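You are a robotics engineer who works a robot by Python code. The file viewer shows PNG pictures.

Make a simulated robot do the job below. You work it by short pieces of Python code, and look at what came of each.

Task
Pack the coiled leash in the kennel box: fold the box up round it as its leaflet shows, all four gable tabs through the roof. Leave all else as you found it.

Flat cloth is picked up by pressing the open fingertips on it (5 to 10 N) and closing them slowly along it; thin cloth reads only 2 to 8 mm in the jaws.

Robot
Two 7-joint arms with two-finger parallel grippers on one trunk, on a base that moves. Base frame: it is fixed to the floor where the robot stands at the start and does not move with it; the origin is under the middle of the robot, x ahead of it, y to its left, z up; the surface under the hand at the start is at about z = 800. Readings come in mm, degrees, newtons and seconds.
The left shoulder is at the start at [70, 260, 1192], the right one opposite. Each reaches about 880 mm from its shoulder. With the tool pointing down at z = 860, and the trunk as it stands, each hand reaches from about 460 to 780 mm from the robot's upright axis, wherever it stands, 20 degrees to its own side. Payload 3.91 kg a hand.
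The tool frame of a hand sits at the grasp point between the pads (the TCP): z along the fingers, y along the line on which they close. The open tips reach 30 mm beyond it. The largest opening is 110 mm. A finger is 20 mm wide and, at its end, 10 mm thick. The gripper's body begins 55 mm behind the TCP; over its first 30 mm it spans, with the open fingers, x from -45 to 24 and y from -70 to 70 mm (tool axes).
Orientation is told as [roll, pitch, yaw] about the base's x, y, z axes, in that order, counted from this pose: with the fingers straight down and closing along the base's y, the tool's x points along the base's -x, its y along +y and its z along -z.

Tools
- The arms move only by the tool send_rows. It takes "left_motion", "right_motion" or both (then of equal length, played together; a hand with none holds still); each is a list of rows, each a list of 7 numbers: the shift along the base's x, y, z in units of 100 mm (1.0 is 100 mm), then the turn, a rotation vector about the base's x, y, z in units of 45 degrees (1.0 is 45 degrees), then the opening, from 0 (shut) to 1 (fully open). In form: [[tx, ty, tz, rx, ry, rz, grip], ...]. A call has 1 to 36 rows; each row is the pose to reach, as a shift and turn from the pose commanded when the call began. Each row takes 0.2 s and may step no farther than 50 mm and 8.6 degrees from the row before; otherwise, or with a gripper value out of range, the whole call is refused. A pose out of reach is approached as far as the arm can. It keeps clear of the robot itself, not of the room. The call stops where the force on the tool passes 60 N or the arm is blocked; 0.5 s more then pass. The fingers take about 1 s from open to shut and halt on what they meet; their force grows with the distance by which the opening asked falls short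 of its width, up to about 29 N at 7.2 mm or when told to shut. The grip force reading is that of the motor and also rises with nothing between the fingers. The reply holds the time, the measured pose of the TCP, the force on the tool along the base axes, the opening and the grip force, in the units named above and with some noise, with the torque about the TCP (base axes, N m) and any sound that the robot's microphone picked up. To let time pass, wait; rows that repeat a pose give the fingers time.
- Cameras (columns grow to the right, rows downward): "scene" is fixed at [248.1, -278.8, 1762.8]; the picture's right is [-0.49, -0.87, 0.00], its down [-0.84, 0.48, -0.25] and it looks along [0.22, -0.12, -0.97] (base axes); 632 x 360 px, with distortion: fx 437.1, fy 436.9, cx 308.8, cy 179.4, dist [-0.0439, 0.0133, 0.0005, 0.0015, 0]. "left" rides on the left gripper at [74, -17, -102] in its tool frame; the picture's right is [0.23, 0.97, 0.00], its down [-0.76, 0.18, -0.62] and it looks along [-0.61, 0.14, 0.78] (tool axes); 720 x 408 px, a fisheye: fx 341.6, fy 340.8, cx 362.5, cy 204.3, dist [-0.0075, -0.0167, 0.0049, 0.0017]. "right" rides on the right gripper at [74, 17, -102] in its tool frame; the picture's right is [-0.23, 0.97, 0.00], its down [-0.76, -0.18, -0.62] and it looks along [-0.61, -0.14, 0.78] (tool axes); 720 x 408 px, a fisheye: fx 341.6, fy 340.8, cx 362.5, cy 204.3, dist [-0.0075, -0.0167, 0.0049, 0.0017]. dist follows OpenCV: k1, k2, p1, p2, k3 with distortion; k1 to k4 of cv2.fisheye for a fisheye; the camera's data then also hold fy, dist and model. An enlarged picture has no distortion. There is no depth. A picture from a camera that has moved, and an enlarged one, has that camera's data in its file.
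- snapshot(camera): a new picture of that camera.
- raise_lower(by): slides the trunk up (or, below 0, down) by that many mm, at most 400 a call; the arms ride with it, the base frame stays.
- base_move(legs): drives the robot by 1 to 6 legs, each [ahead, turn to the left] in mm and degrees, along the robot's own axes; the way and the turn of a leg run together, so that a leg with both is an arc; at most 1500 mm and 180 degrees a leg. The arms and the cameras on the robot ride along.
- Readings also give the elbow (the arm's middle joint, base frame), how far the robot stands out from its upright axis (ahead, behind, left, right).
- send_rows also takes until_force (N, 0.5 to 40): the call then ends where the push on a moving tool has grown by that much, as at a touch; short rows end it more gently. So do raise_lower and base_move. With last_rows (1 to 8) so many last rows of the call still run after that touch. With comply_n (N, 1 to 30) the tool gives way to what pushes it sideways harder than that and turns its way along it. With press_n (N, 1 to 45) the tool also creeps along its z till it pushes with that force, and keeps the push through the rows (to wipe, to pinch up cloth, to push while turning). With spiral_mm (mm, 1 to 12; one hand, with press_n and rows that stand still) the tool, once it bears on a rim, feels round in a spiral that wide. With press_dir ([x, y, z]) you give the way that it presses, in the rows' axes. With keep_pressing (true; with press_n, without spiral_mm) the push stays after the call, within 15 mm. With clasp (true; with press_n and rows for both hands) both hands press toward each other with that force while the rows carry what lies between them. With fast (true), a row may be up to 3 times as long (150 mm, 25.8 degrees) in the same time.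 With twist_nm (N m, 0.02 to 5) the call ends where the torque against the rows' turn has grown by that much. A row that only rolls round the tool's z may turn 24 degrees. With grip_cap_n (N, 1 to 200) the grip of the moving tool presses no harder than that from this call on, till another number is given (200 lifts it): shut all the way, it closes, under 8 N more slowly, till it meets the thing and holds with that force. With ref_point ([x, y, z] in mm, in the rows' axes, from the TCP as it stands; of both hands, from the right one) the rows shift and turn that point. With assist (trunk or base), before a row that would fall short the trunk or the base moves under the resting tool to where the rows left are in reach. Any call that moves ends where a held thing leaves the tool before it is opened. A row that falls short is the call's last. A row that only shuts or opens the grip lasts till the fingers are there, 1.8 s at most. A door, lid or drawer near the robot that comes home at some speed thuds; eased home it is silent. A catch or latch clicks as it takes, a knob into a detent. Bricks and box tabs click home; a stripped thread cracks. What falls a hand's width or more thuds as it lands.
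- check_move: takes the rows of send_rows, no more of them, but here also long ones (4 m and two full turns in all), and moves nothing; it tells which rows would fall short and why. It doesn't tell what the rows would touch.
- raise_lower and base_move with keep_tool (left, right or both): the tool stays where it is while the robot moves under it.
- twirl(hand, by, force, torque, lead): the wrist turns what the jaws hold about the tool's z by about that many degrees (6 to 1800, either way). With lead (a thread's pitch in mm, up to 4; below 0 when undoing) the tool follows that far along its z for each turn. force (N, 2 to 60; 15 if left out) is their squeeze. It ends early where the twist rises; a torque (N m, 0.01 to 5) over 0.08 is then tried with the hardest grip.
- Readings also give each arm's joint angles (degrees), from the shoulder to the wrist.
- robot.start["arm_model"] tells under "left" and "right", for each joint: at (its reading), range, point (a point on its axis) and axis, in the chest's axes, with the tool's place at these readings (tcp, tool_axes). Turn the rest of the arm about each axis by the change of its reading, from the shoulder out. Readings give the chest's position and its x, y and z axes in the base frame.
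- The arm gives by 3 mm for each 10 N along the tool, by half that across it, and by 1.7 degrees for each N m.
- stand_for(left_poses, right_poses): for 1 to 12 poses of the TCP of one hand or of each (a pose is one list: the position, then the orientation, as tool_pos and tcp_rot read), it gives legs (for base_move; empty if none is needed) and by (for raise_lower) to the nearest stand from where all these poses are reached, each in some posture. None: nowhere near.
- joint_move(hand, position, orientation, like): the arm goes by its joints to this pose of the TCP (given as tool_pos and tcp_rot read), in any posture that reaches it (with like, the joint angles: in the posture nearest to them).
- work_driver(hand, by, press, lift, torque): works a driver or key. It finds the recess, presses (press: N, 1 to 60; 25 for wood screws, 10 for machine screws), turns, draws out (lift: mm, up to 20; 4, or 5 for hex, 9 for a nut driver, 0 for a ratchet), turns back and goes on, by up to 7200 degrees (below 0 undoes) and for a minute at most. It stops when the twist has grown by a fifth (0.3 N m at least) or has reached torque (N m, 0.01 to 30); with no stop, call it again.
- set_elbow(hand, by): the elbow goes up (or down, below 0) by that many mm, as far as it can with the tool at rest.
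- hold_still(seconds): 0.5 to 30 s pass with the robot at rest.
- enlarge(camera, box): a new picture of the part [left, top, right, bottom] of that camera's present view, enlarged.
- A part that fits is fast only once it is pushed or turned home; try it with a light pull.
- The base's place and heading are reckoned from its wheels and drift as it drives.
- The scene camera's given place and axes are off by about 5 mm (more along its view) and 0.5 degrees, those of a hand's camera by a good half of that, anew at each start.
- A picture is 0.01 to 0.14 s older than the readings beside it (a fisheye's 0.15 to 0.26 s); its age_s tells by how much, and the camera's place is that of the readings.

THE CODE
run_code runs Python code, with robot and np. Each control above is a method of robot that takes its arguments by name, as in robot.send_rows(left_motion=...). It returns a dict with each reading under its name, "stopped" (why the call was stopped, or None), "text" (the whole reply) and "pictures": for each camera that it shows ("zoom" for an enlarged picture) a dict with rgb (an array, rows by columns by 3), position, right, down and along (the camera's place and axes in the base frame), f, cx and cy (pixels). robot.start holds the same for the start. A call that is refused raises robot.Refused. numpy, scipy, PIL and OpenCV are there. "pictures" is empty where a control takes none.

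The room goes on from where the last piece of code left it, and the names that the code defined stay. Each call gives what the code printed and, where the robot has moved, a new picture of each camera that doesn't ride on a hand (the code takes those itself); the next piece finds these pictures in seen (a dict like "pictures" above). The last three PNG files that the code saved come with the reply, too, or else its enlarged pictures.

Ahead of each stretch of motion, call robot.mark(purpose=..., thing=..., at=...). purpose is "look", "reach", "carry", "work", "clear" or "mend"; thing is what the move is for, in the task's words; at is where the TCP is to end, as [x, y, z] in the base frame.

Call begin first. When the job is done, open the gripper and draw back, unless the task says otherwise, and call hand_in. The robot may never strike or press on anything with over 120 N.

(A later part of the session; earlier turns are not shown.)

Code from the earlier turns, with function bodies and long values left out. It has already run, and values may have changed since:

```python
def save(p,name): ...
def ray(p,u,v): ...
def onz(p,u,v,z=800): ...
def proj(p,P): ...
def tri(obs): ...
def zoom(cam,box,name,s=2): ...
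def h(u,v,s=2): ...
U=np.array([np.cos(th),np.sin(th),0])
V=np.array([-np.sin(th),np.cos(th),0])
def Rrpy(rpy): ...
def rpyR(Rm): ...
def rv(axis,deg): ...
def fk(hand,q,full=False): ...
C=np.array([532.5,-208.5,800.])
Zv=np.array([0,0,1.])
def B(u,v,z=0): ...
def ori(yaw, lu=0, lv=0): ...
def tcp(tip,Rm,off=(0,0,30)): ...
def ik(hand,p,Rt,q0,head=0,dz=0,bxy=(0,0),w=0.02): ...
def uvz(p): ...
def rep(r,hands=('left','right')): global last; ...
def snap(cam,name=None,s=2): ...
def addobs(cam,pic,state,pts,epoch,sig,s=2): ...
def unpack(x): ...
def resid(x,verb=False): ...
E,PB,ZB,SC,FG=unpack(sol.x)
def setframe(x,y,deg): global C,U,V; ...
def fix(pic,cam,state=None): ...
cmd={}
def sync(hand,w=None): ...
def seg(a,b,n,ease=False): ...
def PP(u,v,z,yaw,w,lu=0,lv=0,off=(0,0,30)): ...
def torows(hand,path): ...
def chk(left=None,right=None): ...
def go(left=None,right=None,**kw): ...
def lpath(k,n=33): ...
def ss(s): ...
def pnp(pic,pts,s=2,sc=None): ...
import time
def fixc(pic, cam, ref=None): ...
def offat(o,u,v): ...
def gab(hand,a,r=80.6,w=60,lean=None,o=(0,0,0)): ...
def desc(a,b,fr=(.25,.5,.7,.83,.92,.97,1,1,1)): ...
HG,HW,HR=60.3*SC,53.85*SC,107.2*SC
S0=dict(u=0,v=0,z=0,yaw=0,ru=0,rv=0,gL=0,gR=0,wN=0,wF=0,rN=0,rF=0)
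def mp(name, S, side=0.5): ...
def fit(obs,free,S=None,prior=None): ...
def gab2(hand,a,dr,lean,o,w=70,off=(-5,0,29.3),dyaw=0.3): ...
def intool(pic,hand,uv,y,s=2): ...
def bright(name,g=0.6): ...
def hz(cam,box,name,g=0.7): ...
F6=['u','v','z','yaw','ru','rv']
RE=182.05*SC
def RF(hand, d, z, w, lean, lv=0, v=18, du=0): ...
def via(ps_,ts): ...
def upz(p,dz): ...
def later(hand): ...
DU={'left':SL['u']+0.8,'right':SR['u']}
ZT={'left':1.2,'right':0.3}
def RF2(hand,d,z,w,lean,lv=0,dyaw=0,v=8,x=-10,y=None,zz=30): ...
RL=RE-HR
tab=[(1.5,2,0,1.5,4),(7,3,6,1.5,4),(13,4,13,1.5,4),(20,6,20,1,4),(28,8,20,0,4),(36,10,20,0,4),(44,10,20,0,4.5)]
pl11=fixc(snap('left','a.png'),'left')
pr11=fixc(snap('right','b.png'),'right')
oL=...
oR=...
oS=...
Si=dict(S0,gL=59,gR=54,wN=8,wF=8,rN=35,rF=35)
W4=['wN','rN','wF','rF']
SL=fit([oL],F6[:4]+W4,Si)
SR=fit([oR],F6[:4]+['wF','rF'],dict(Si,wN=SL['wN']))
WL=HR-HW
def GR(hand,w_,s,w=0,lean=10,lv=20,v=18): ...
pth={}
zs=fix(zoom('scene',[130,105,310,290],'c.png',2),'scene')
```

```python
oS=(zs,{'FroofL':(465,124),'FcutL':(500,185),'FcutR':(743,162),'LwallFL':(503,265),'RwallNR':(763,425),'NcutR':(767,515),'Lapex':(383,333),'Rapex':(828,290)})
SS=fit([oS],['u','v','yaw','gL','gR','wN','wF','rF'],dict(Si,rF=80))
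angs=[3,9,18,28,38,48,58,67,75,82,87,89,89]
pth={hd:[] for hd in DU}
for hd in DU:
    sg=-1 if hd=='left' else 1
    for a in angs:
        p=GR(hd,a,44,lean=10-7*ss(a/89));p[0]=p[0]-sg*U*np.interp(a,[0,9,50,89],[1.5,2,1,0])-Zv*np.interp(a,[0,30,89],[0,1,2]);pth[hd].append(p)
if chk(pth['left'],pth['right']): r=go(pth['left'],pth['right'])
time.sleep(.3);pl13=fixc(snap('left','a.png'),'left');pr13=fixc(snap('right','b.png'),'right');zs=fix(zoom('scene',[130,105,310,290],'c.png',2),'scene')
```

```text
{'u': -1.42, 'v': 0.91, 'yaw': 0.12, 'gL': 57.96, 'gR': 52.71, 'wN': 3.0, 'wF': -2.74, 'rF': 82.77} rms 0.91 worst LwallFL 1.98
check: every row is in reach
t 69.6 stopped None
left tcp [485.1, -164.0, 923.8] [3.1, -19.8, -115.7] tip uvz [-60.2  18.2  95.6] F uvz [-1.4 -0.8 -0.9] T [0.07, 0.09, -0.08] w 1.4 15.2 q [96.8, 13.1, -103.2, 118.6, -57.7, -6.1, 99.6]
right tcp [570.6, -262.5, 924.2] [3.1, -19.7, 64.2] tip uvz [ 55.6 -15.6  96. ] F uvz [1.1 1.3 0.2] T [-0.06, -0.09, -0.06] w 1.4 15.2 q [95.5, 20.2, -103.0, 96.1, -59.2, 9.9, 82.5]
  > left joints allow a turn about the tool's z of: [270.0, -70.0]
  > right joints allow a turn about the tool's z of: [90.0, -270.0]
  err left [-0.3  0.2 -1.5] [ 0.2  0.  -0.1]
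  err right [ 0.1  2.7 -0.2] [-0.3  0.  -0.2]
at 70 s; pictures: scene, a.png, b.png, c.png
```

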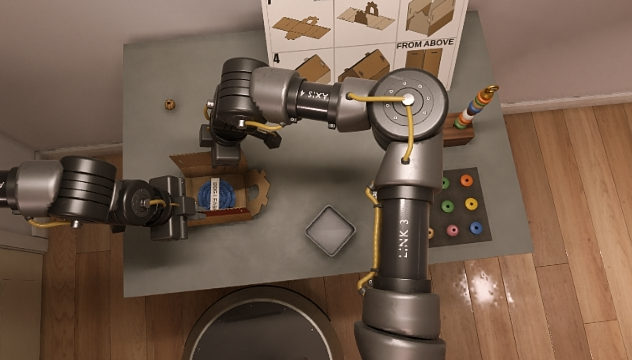

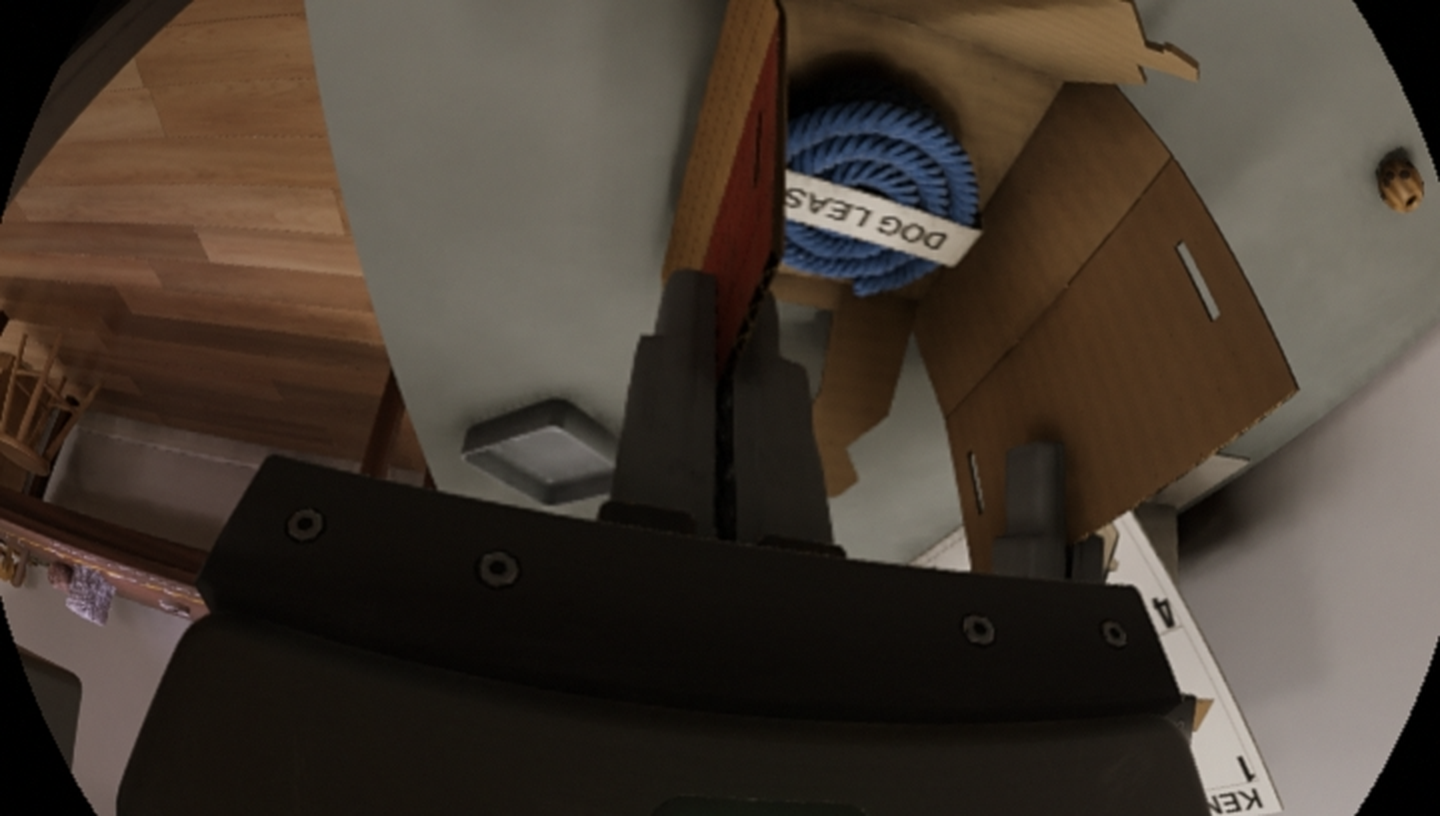

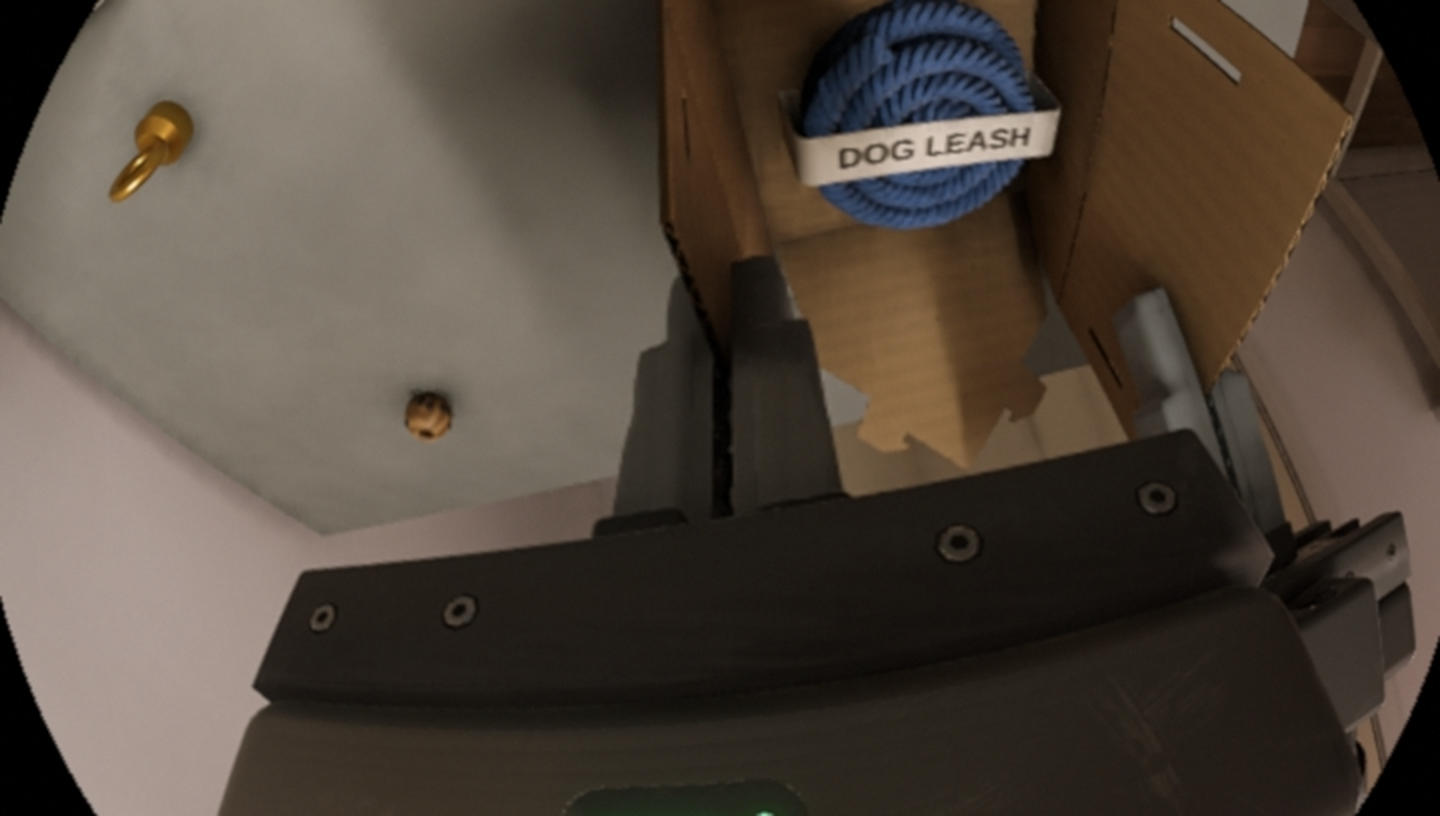

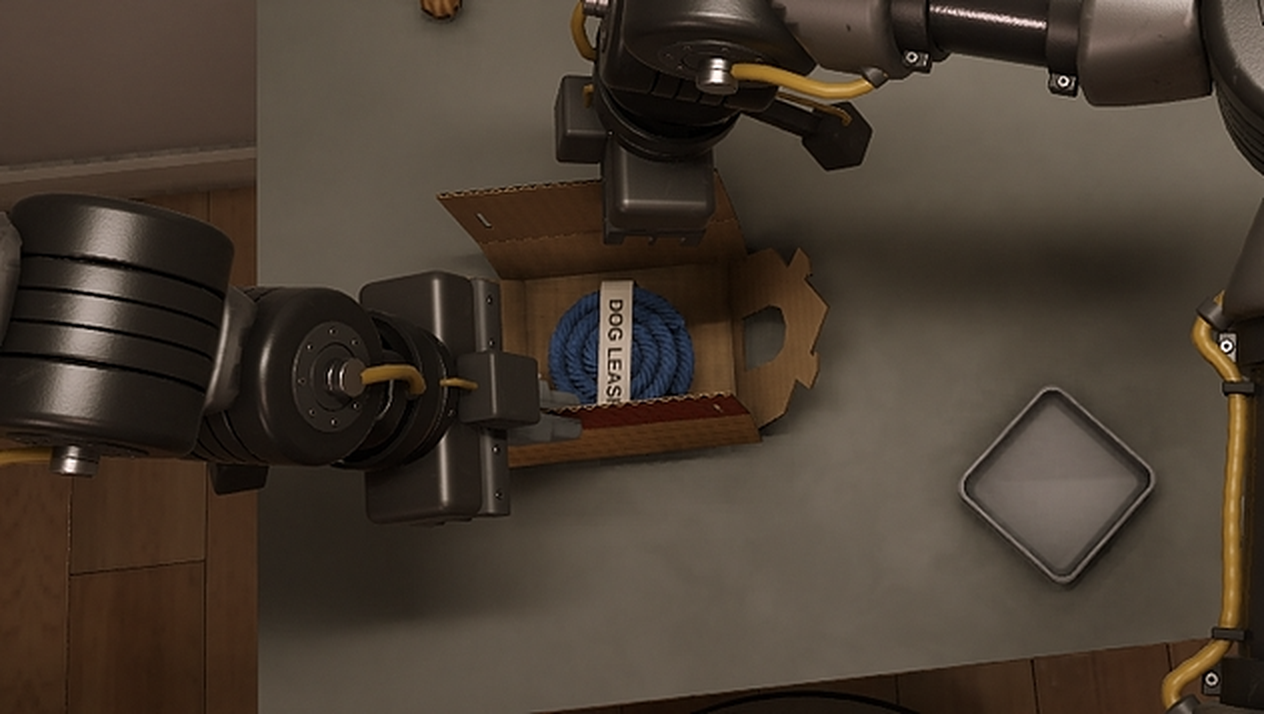

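```python
HG=59.9*SC
pth={hd:[] for hd in DU}
for hd in DU:
    sg=-1 if hd=='left' else 1
    for a,ln,s,w in [(85,4,43,0),(77,7,43,0),(68,10,43,0),(59,12,43,0),(52,14,43,0),(49,14,43,30),(48,14,44,34),(48,14,46,34),(48,14,52,34),(48,13,66,34),(48,11,84,34),(50,8,96,34)]:
        pth[hd].append(GR(hd,a,s,w,lean=ln))
if chk(pth['left'],pth['right']):
    robot.mark(purpose='clear',thing='both side walls of the kennel box',at=[float(x) for x in pth['right'][-1][0]])
    r=go(pth['left'],pth['right'])
time.sleep(.5);pl13=fixc(snap('left','a.png'),'left');pr13=fixc(snap('right','b.png'),'right');zs=fix(zoom('scene',[145,140,275,250],'c.png',2),'scene')
```

```text
check: every row is in reach
t 72.4 stopped None
left tcp [440.7, -145.8, 963.2] [8.5, -19.9, -117.5] tip uvz [-105.7   16.1  135.3] F uvz [-0.8  0.3  0.3] T [0.03, 0.01, 0.02] w 33.3 0.1 q [104.0, 10.3, -101.3, 132.6, -60.0, -12.0, 115.5]
right tcp [614.8, -283.4, 963.7] [8.2, -19.9, 62.5] tip uvz [102.2 -16.1 135.8] F uvz [ 0.7 -0.   0. ] T [0.02, 0.0, -0.01] w 33.3 0.1 q [99.8, 15.9, -104.7, 79.7, -62.5, 25.3, 74.3]
  > left joints allow a turn about the tool's z of: [280.0, -50.0]
  > right joints allow a turn about the tool's z of: [100.0, -270.0]
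  err left [-1.9 -1.1 -2.5] [-0.1  0.1 -0.1]
  err right [ 1.6  1.3 -1.1] [-0.  -0.3 -0.2]
at 72 s; pictures: scene, a.png, b.png, c.png
```

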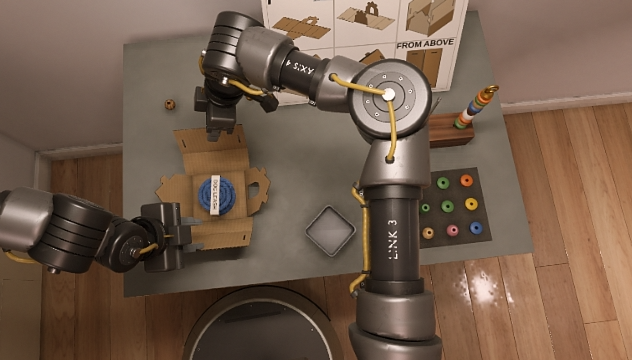

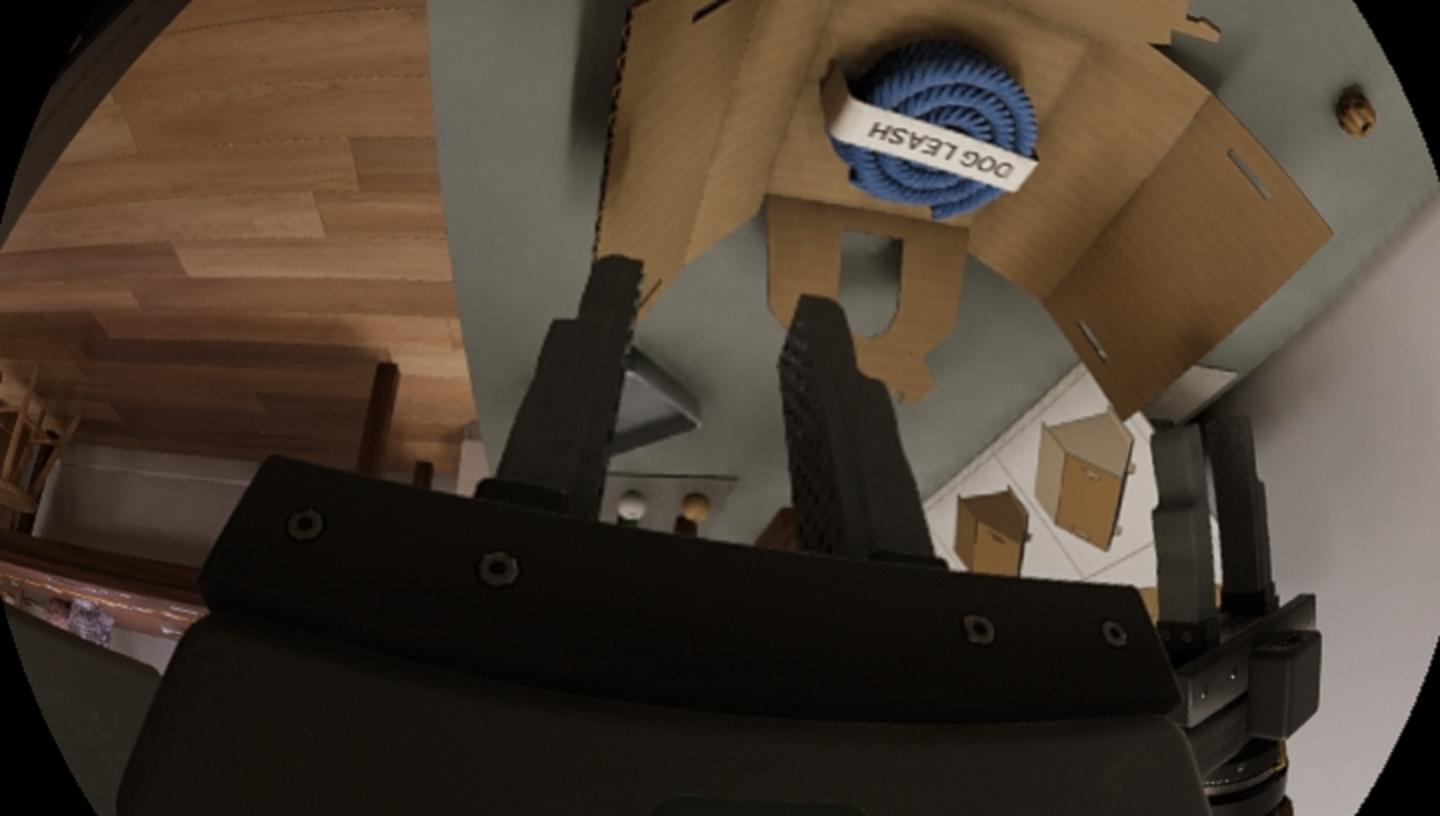

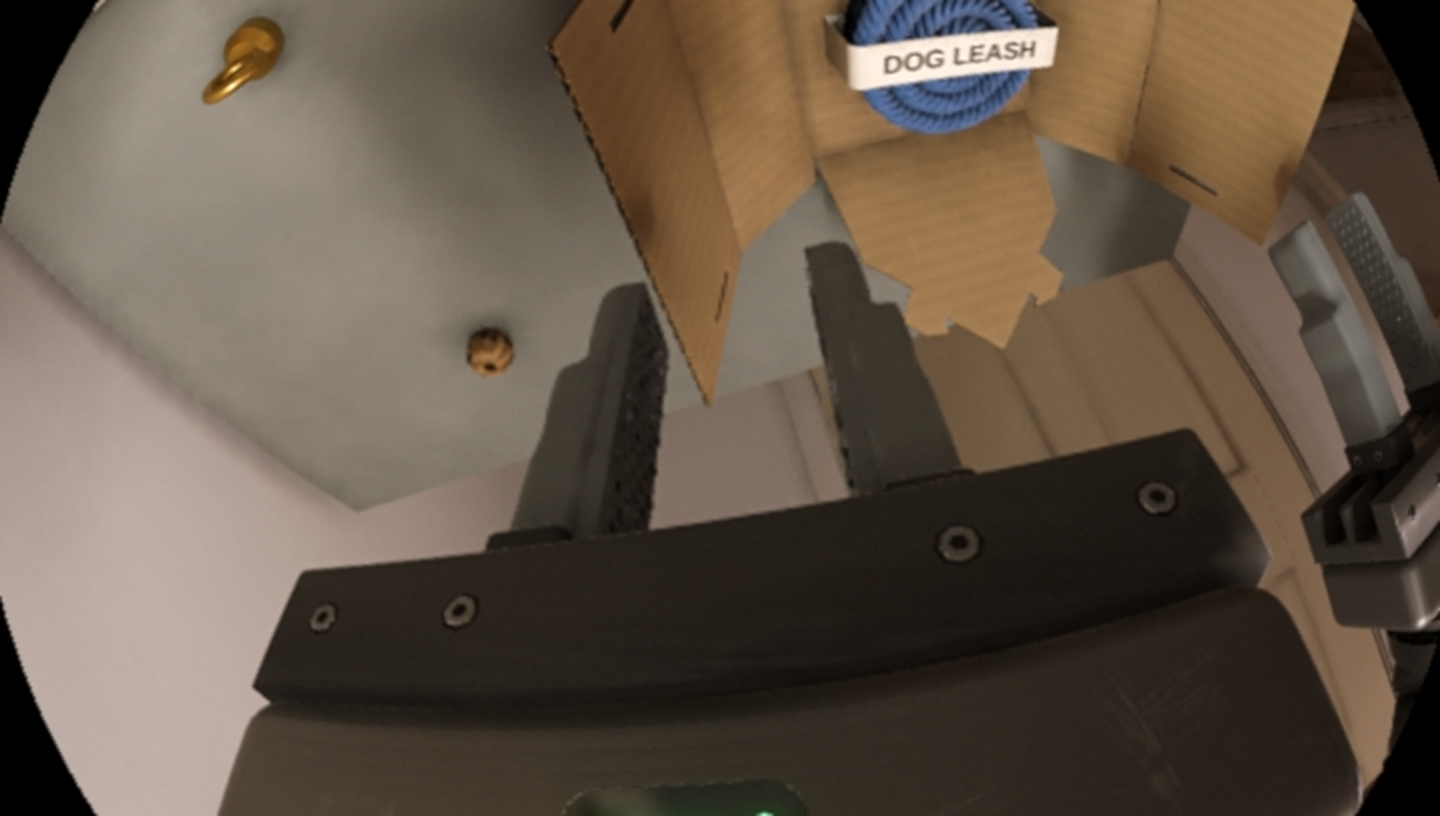

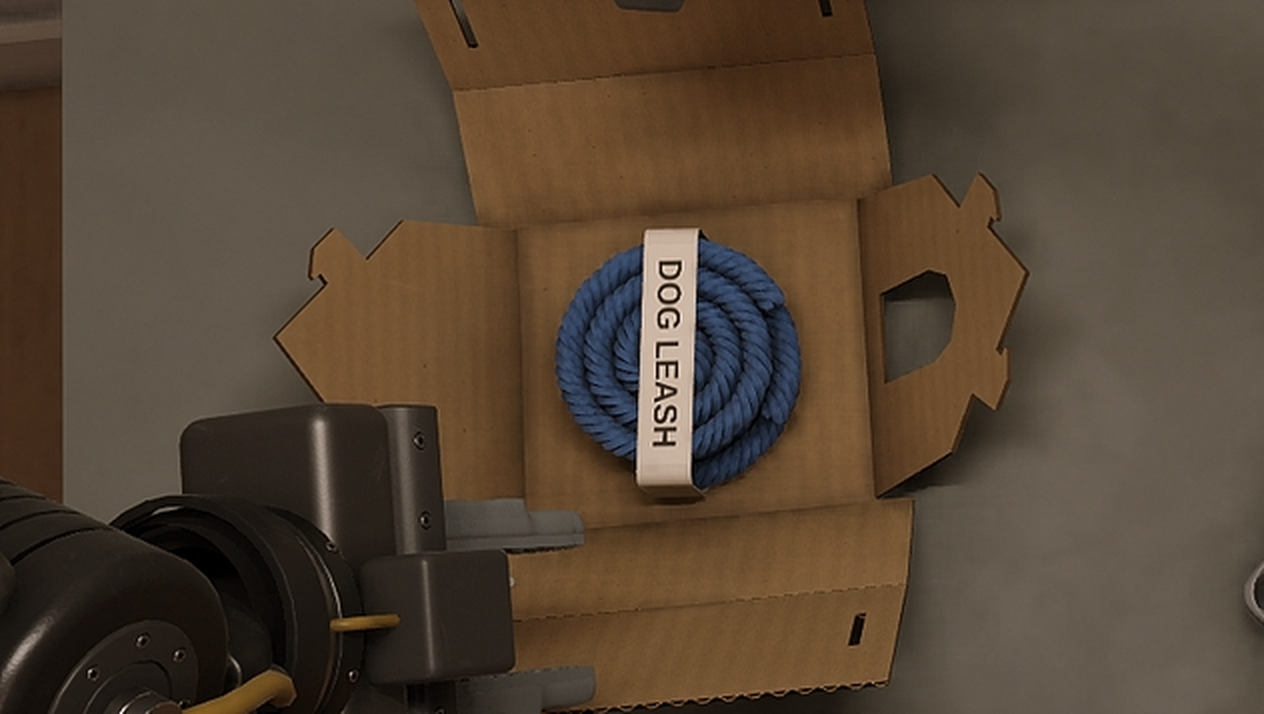

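```python
oS=(zs,{'FcutL':(453,91),'FcutR':(875,54),'RwallNR':(912,500),'NcutR':(906,585),'NroofR':(887,679),'Lapex':(276,338),'Rapex':(1025,273),'LshF':(403,221),'LtabF0':(368,260),'LtabF1':(331,230),'RshF':(931,177),'RtabF1':(977,175),'RshN':(950,451),'RtabN1':(995,408),'RdoorF':(881,295),'RdoorN':(885,383)})
oL=(pl13,{'FcutL':(1210,95),'FcutR':(1042,301),'FroofL':(1333,234),'FroofR':(1122,421),'NroofL':(632,10),'RdoorN':(842,232),'RdoorF':(902,240),'NcutR':(685,264)})
oR=(pr13,{'FroofR':(553,47),'FroofL':(711,406),'FcutL':(742,253),'NcutL':(1127,164),'NroofL':(1262,244),'Lapex':(1004,348),'LshN':(1057,212),'LtabN1':(1063,276),'LwallFL':(814,183)})
Si=dict(S0,gL=58,gR=53,wN=40,wF=40,rN=25,rF=25)
SS=fit([oS],['u','v','yaw','gL','gR','wN','rN','wF'],Si);SL=fit([oL],F6[:4]+W4,SS);SR=fit([oR],F6[:4]+W4,SS);SA=fit([oS,oL,oR],F6[:4]+W4+['gL','gR'],SS)
for k in ('NroofL','NcutL','FroofL','FcutL','RtabF3','Lapex'): print(k,uvz(mp(k,SA)))
```

```text
{'u': -4.89, 'v': 0.37, 'yaw': -0.32, 'gL': 57.75, 'gR': 53.31, 'wN': 47.33, 'rN': 12.83, 'wF': 37.5} rms 0.68 worst RwallNR 1.48
{'u': -3.03, 'v': -2.27, 'z': -0.09, 'yaw': -0.51, 'wN': 46.36, 'rN': 12.69, 'wF': 33.7, 'rF': 33.7} rms 0.94 worst NcutR 1.62
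{'u': -4.3, 'v': -0.59, 'z': 0.01, 'yaw': -0.11, 'wN': 45.14, 'rN': 14.56, 'wF': 35.24, 'rF': 32.98} rms 0.66 worst LwallFL 1.51
{'u': -4.82, 'v': -0.5, 'z': 0.2, 'yaw': -0.28, 'wN': 47.07, 'rN': 12.89, 'wF': 35.94, 'rF': 31.66, 'gL': 57.15, 'gR': 54.01} rms 1.13 worst RdoorN 2.39
NroofL [-132.    73.1  104.1]
NcutL [-94.5  72.9  39.2]
FroofL [120.9  71.9 100.7]
FcutL [92.5 72.  31.5]
RtabF3 [  16.8 -113.5   73.3]
Lapex [ -4.3 115.7  87.6]
at 72 s; pictures: none, as the robot has not moved
```

```python
c_=B(-4.5,-0.7);setframe(c_[0],c_[1],np.degrees(np.arctan2(U[1],U[0]))-0.3)
RT=150.3*SC-HG
def HOLD(a,dr,o=(0,0,0),lean=None,y=60,w=110):
    lean=-(90-a)*0.8 if lean is None else lean;r_=RT+dr
    Rm=rv(U,-lean)@ori(180,4,0)
    return [tcp(B(22.2+o[0],o[1]-HG-r_*np.cos(np.radians(a)),o[2]+r_*np.sin(np.radians(a))),Rm,(-5.8,y,30)),Rm,w]
def PUSHL(a,gap=0,o=(0,-1.3,0),r_=58,lean=50,u=-12,w=30):
    c,s=np.cos(np.radians(a)),np.sin(np.radians(a));n=0.75+gap
    return PP(u+o[0],o[1]+HG+r_*c+n*s,o[2]+r_*s-n*c,270,w,0,lean,off=(-10,0,30))
hv=HOLD(53.4,7)
RP=via([cmd['right'],PP(62,-45,143,138,80,6,-25),HOLD(58,30,lean=-29),hv],[0,6,12,16])
LP=via([cmd['left'],PP(-95,98,130,270,32,-5,32),PP(-65,136,90,270,30,-2,43),PP(-30,130,56,270,30,0,50),PUSHL(57.5,6)],[0,5,9,12,16])
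for a,b in zip(LP,RP): print(uvz(a[0]+a[1]@[-10,25,30]),uvz(b[0]+b[1]@[0,60,30]),uvz(b[0]+b[1]@[0,-60,30]))
LP2=[PUSHL(a) for a in np.linspace(57,90,8)];RP2=[HOLD(a,-2) for a in np.linspace(53,90,8)]
chk(LP+LP2,RP+RP2)
```

```text
[-76.   25.9 145.4] [ 39.3 -29.1 143.1] [157.9 -13.2 133.6]
[-76.   42.7 145.6] [ 33.4 -41.  140.6] [149.4 -10.1 138.8]
[-75.4  59.1 144.7] [ 28.6 -52.6 138. ] [139.7  -7.5 143.9]
[-73.6  74.8 142.2] [ 24.9 -64.  135.1] [128.8  -5.6 148.9]
[-70.6  89.5 137.5] [ 22.1 -74.9 131.9] [116.9  -4.6 153.5]
[-65.8 103.  130.2] [ 20.1 -85.4 128.5] [103.9  -4.6 157.5]
[-59.2 114.6 120.8] [ 18.7 -95.2 124.8] [ 90.8  -6.3 160.6]
[-50.7 123.4 109.8] [  18.1 -104.3  120.9] [ 77.4  -8.7 162.8]
[-40.3 128.7  97.7] [  18.6 -112.1  116.8] [ 64.  -11.5 164. ]
[-28.  130.1  85.1] [  20.3 -118.2  112.3] [ 51.  -14.4 164. ]
[-15.7 128.1  73.3] [  23.4 -122.3  107.4] [ 38.9 -17.  162.8]
[ -5.  123.6  63.7] [  28.  -123.9  102.1] [ 28.  -19.  160.2]
[  2.7 118.   56.1] [  26.5 -124.2   96.9] [ 26.5 -19.3 155.2]
[  7.6 111.2  51.1] [  26.2 -123.    91.1] [ 26.2 -18.2 149.5]
[ 10.8 103.6  47.8] [  26.9 -120.9   84.7] [ 26.9 -16.1 143.3]
[13.  95.7 45.3] [  28.  -118.2   78.1] [ 28.  -13.6 136.8]
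check: every row is in reach
at 72 s; pictures: scene
```

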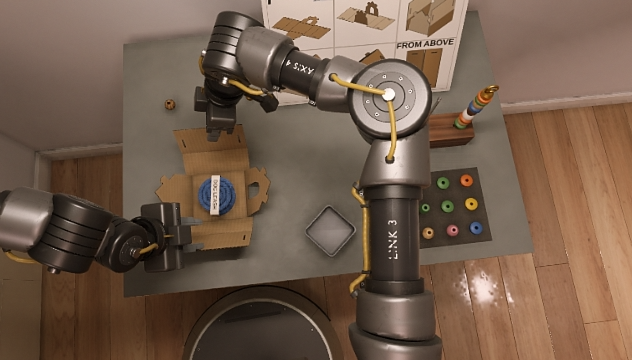

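```python
robot.mark(purpose='reach',thing='both gables of the kennel box',at=[float(x) for x in hv[0]])
r=go(LP,RP)
time.sleep(.5);pl14=fixc(snap('left','a.png'),'left');pr14=fixc(snap('right','b.png'),'right');zr=hz('right',[400,20,560,180],'c.png')
```

```text
t 76.3 stopped None
left tcp [567.7, -94.4, 855.8] [0.1, -49.9, -114.9] tip uvz [-11.6 103.7  36.5] F uvz [0.  0.  1.2] T [-0.01, -0.03, 0.02] w 30.4 0.0 q [74.7, 41.7, -100.1, 107.0, -31.4, 10.5, 57.4]
right tcp [518.8, -297.7, 934.0] [-29.3, -3.6, 157.0] tip uvz [ 27.3 -63.8 107.9] F uvz [ 0.1 -0.5  0.5] T [-0.06, 0.01, 0.01] w 110.0 0.1 q [101.4, 33.1, -113.9, 110.0, -41.8, 11.9, -7.8]
  > left joints allow a turn about the tool's z of: [240.0, -120.0]
  > right joints allow a turn about the tool's z of: [180.0, -170.0]
  err left [ 1.   1.2 -1.1] [ 0.1 -0.1  0. ]
  err right [0.3 2.2 0.4] [ 0.   0.1 -0.1]
at 76 s; pictures: scene, a.png, b.png, c.png
```

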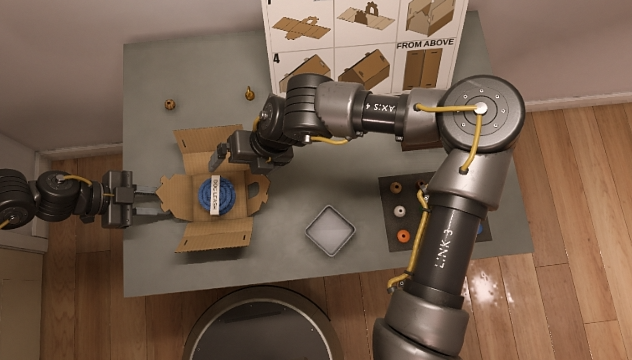

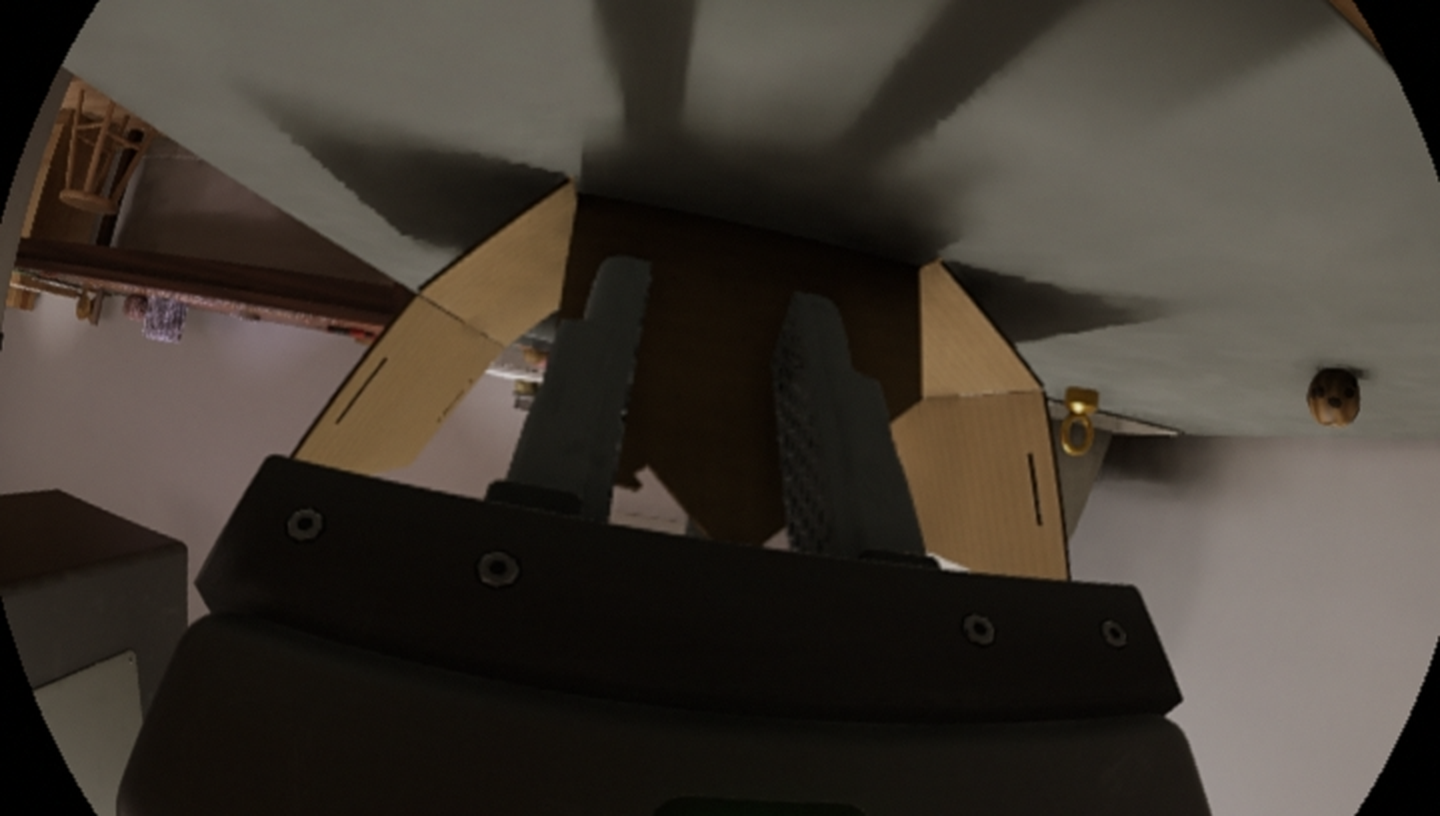

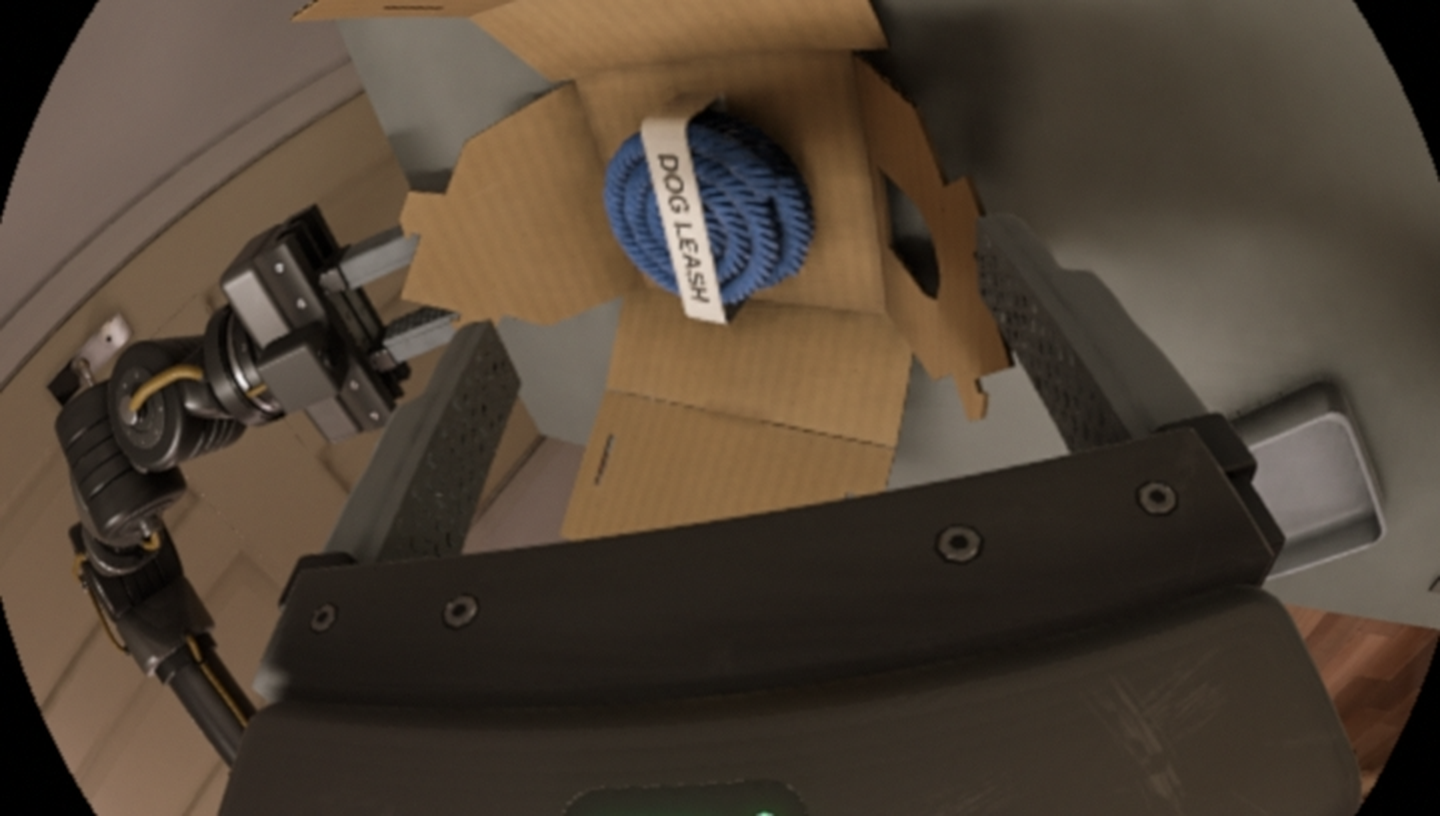

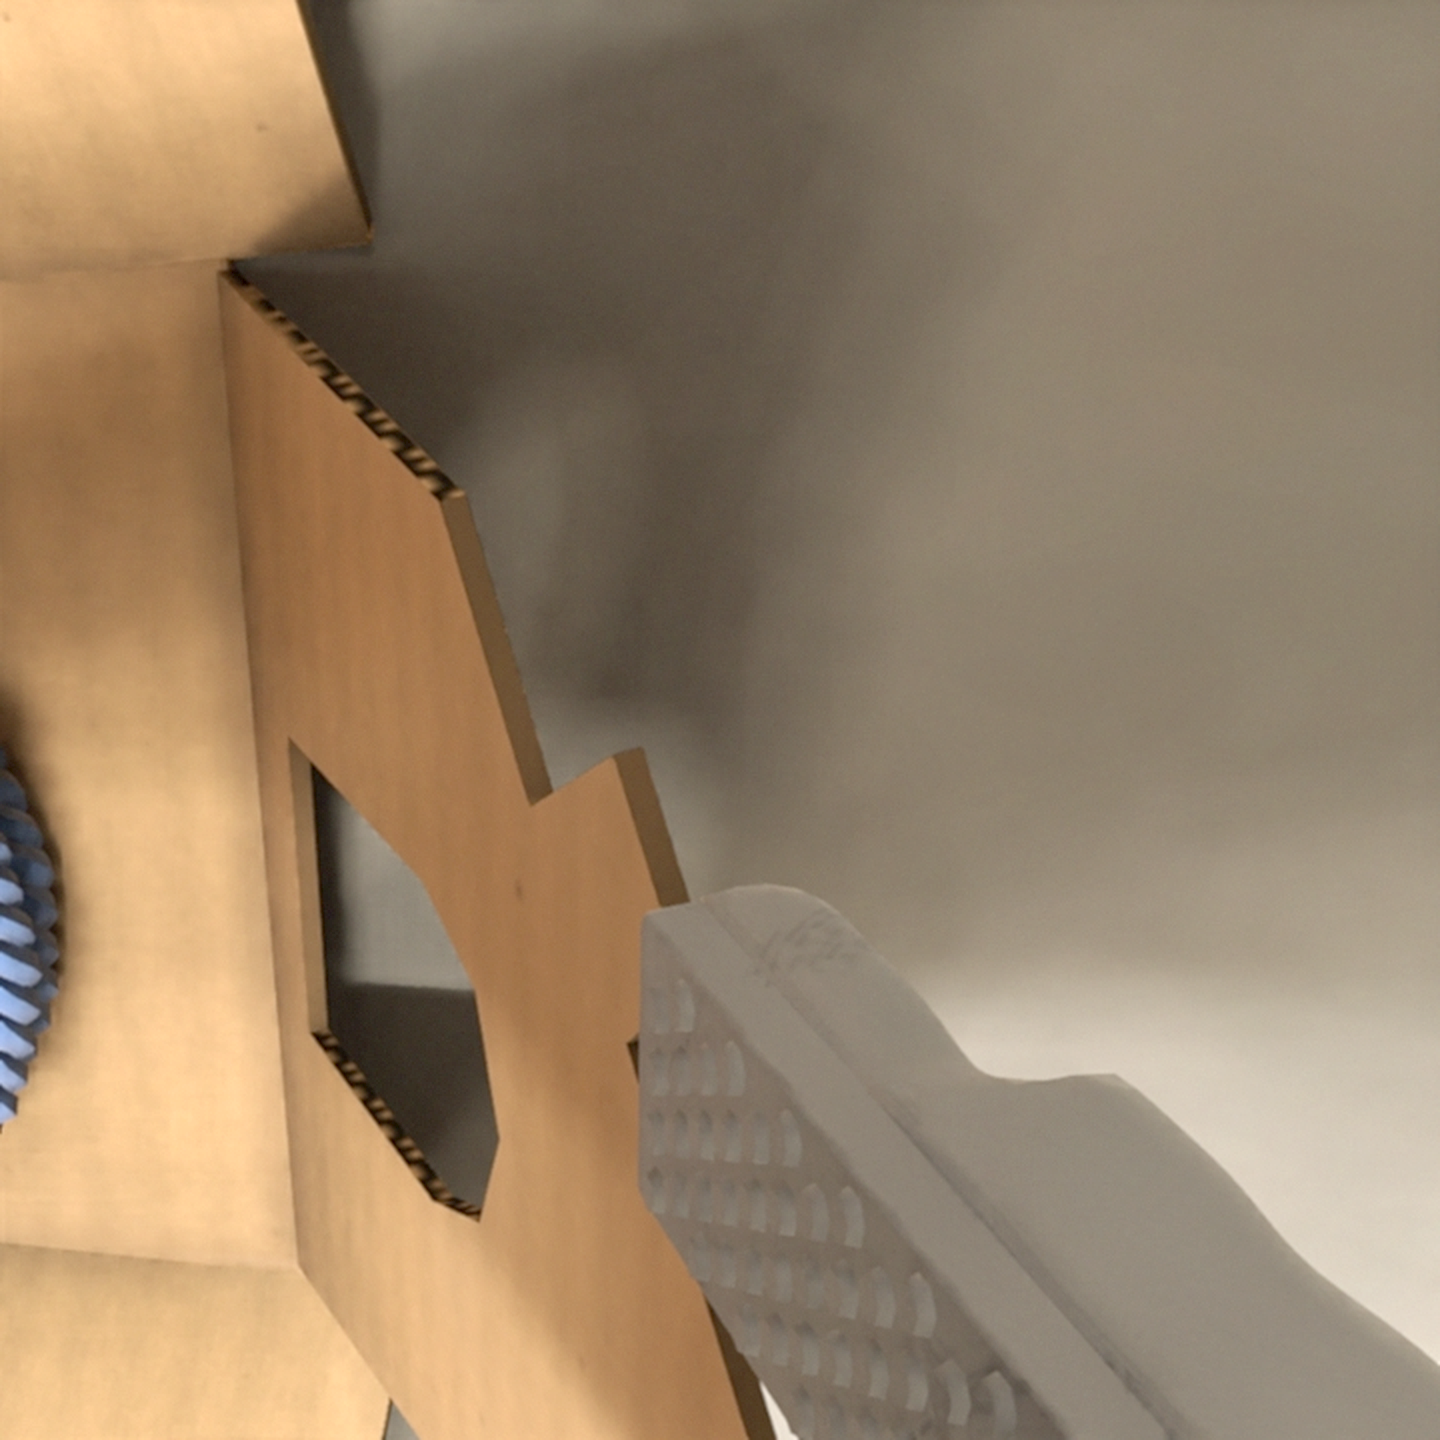

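```python
Si=dict(SA,u=0,v=0,z=0,yaw=0)
oZ=(zr,{'RwallFR':(368,240),'RshF':(441,501),'RshF-':(465,492),'RtabF0':(531,806),'RtabF1':(612,756),'RtabF1-':(641,747),'RtabF6':(626,1044),'RdoorF':(288,737),'RdoorN':(311,1033),'RdoorT':(499,1139)})
oR=(pr14,{'RwallFR':(888,47),'Lapex':(402,298),'LtabF1':(409,193),'LtabF0':(445,195),'LshF':(466,144),'LshN':(548,325),'NcutL':(607,390),'NcutR':(893,448),'Rapex':(1005,368),'RshN':(930,380),'FcutL':(468,17)})
SR=fit([oZ,oR],F6+['gR','gL','wN','wF'],Si);SR4=fit([oZ,oR],F6[:4]+['gR','gL','wN','wF'],Si)
pc,Rc,_=cmd['right']
for S_ in (SR,SR4): print(Rc.T@(mp('RtabF3',S_,0)-pc),uvz(mp('RtabF3',S_,0)))
print(proj(zr,[pc+Rc@np.array([sx*FG[0],FG[1],FG[2]]) for sx in (1,-1)])*2)
oL=(pl14,{'NcutL':(421,294),'LwallNL':(569,182),'LwallFL':(938,262),'FcutL':(1041,390),'NcutR':(503,345),'LtabN6-':(648,464),'LshF-':(921,400),'FslotLoi':(1038,524),'FslotLii':(1028,453),'NslotLoi':(339,423),'NslotLii':(387,359)})
SL=fit([oL],F6[:4]+['gL'],Si)
```

```text
{'u': 1.09, 'v': 1.14, 'z': -1.07, 'yaw': -0.24, 'ru': 0.22, 'rv': -0.34, 'gR': 53.32, 'gL': 58.37, 'wN': 46.21, 'wF': 35.67} rms 0.63 worst RshN 1.25
{'u': 1.07, 'v': 1.09, 'z': -0.85, 'yaw': -0.23, 'gR': 53.09, 'gL': 59.25, 'wN': 45.41, 'wF': 36.21} rms 0.67 worst RwallFR 1.23
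[-5.  59.6 39.2] [  22.4 -113.6   70.7]
[-4.6 59.5 38.8] [  22.8 -113.6   71. ]
[[ 657.5  925.2]
 [ 652.6 1208.6]]
{'u': -1.33, 'v': -3.85, 'z': 1.06, 'yaw': -0.14, 'gL': 58.75} rms 0.7 worst LwallNL 1.33
at 76 s; pictures: none, as the robot has not moved
```

```python
RS=111.45*SC-HG
def PINL(a,dr=0,w=80,o=(-1.3,-2.8,0.3),lean=50):
    c,s=np.cos(np.radians(a)),np.sin(np.radians(a))
    return PP(o[0],o[1]+HG+(RS+dr)*c,o[2]+(RS+dr)*s,270-0.2,w,0,lean,off=(0,0,21))
oR_=(0.6,1.1,-1.7)
g=PINL(58.4,0,106);m=[cmd['left'][0]+10.7*U,g[1],106]
LP=seg(cmd['left'],m,4)+seg(m,g,5,True)
for i,p in enumerate(LP): p[2]=106
LP2=[PINL(a,-2.5) for a in np.linspace(58.4,90,8)];RP2=[HOLD(a,-2.5,oR_,y=59.4) for a in np.linspace(53.3,90,8)]
if chk(LP+LP2,[cmd['right']]*len(LP)+RP2):
    robot.mark(purpose='reach',thing='back gable of the kennel box',at=[float(x) for x in g[0]])
    r=go(LP+[[g[0],g[1],80]],grip_cap_n=15)
    if 93<r['left_gripper_width']<98:
        RP=[HOLD(53.3,d,oR_,y=59.4) for d in (5,2.5,1,0,-1,-2,-2.5,-2.5,-2.5)]
        LP=[PINL(58.4,d) for d in (0,0,0,-0.5,-1,-1.5,-2,-2,-2)]
        robot.mark(purpose='reach',thing='door gable of the kennel box',at=[float(x) for x in RP[-1][0]])
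        r=go(LP,RP)
time.sleep(.5);pl15=fixc(snap('left','a.png',1),'left');pr15=fixc(snap('right','b.png'),'right');zr=hz('right',[400,20,560,180],'c.png')
```

```text
check: every row is in reach
t 79.6 stopped stopped in row 10 (left hand): the held thing left the tool; the commanded pose is now the measured one
left tcp [567.1, -122.4, 856.6] [-0.1, -49.8, -114.7] tip uvz [-0.4 78.  37.2] F uvz [ 0.3 -0.1  0.2] T [-0.01, -0.02, 0.01] w 81.5 0.0 q [75.3, 37.6, -100.4, 104.6, -30.8, 9.8, 59.2]
  > left joints allow a turn about the tool's z of: [240.0, -120.0]
  > stopped in row 10 (left hand): the held thing left the tool; the commanded pose is now the measured one
at 80 s; pictures: scene, a.png, b.png, c.png
```

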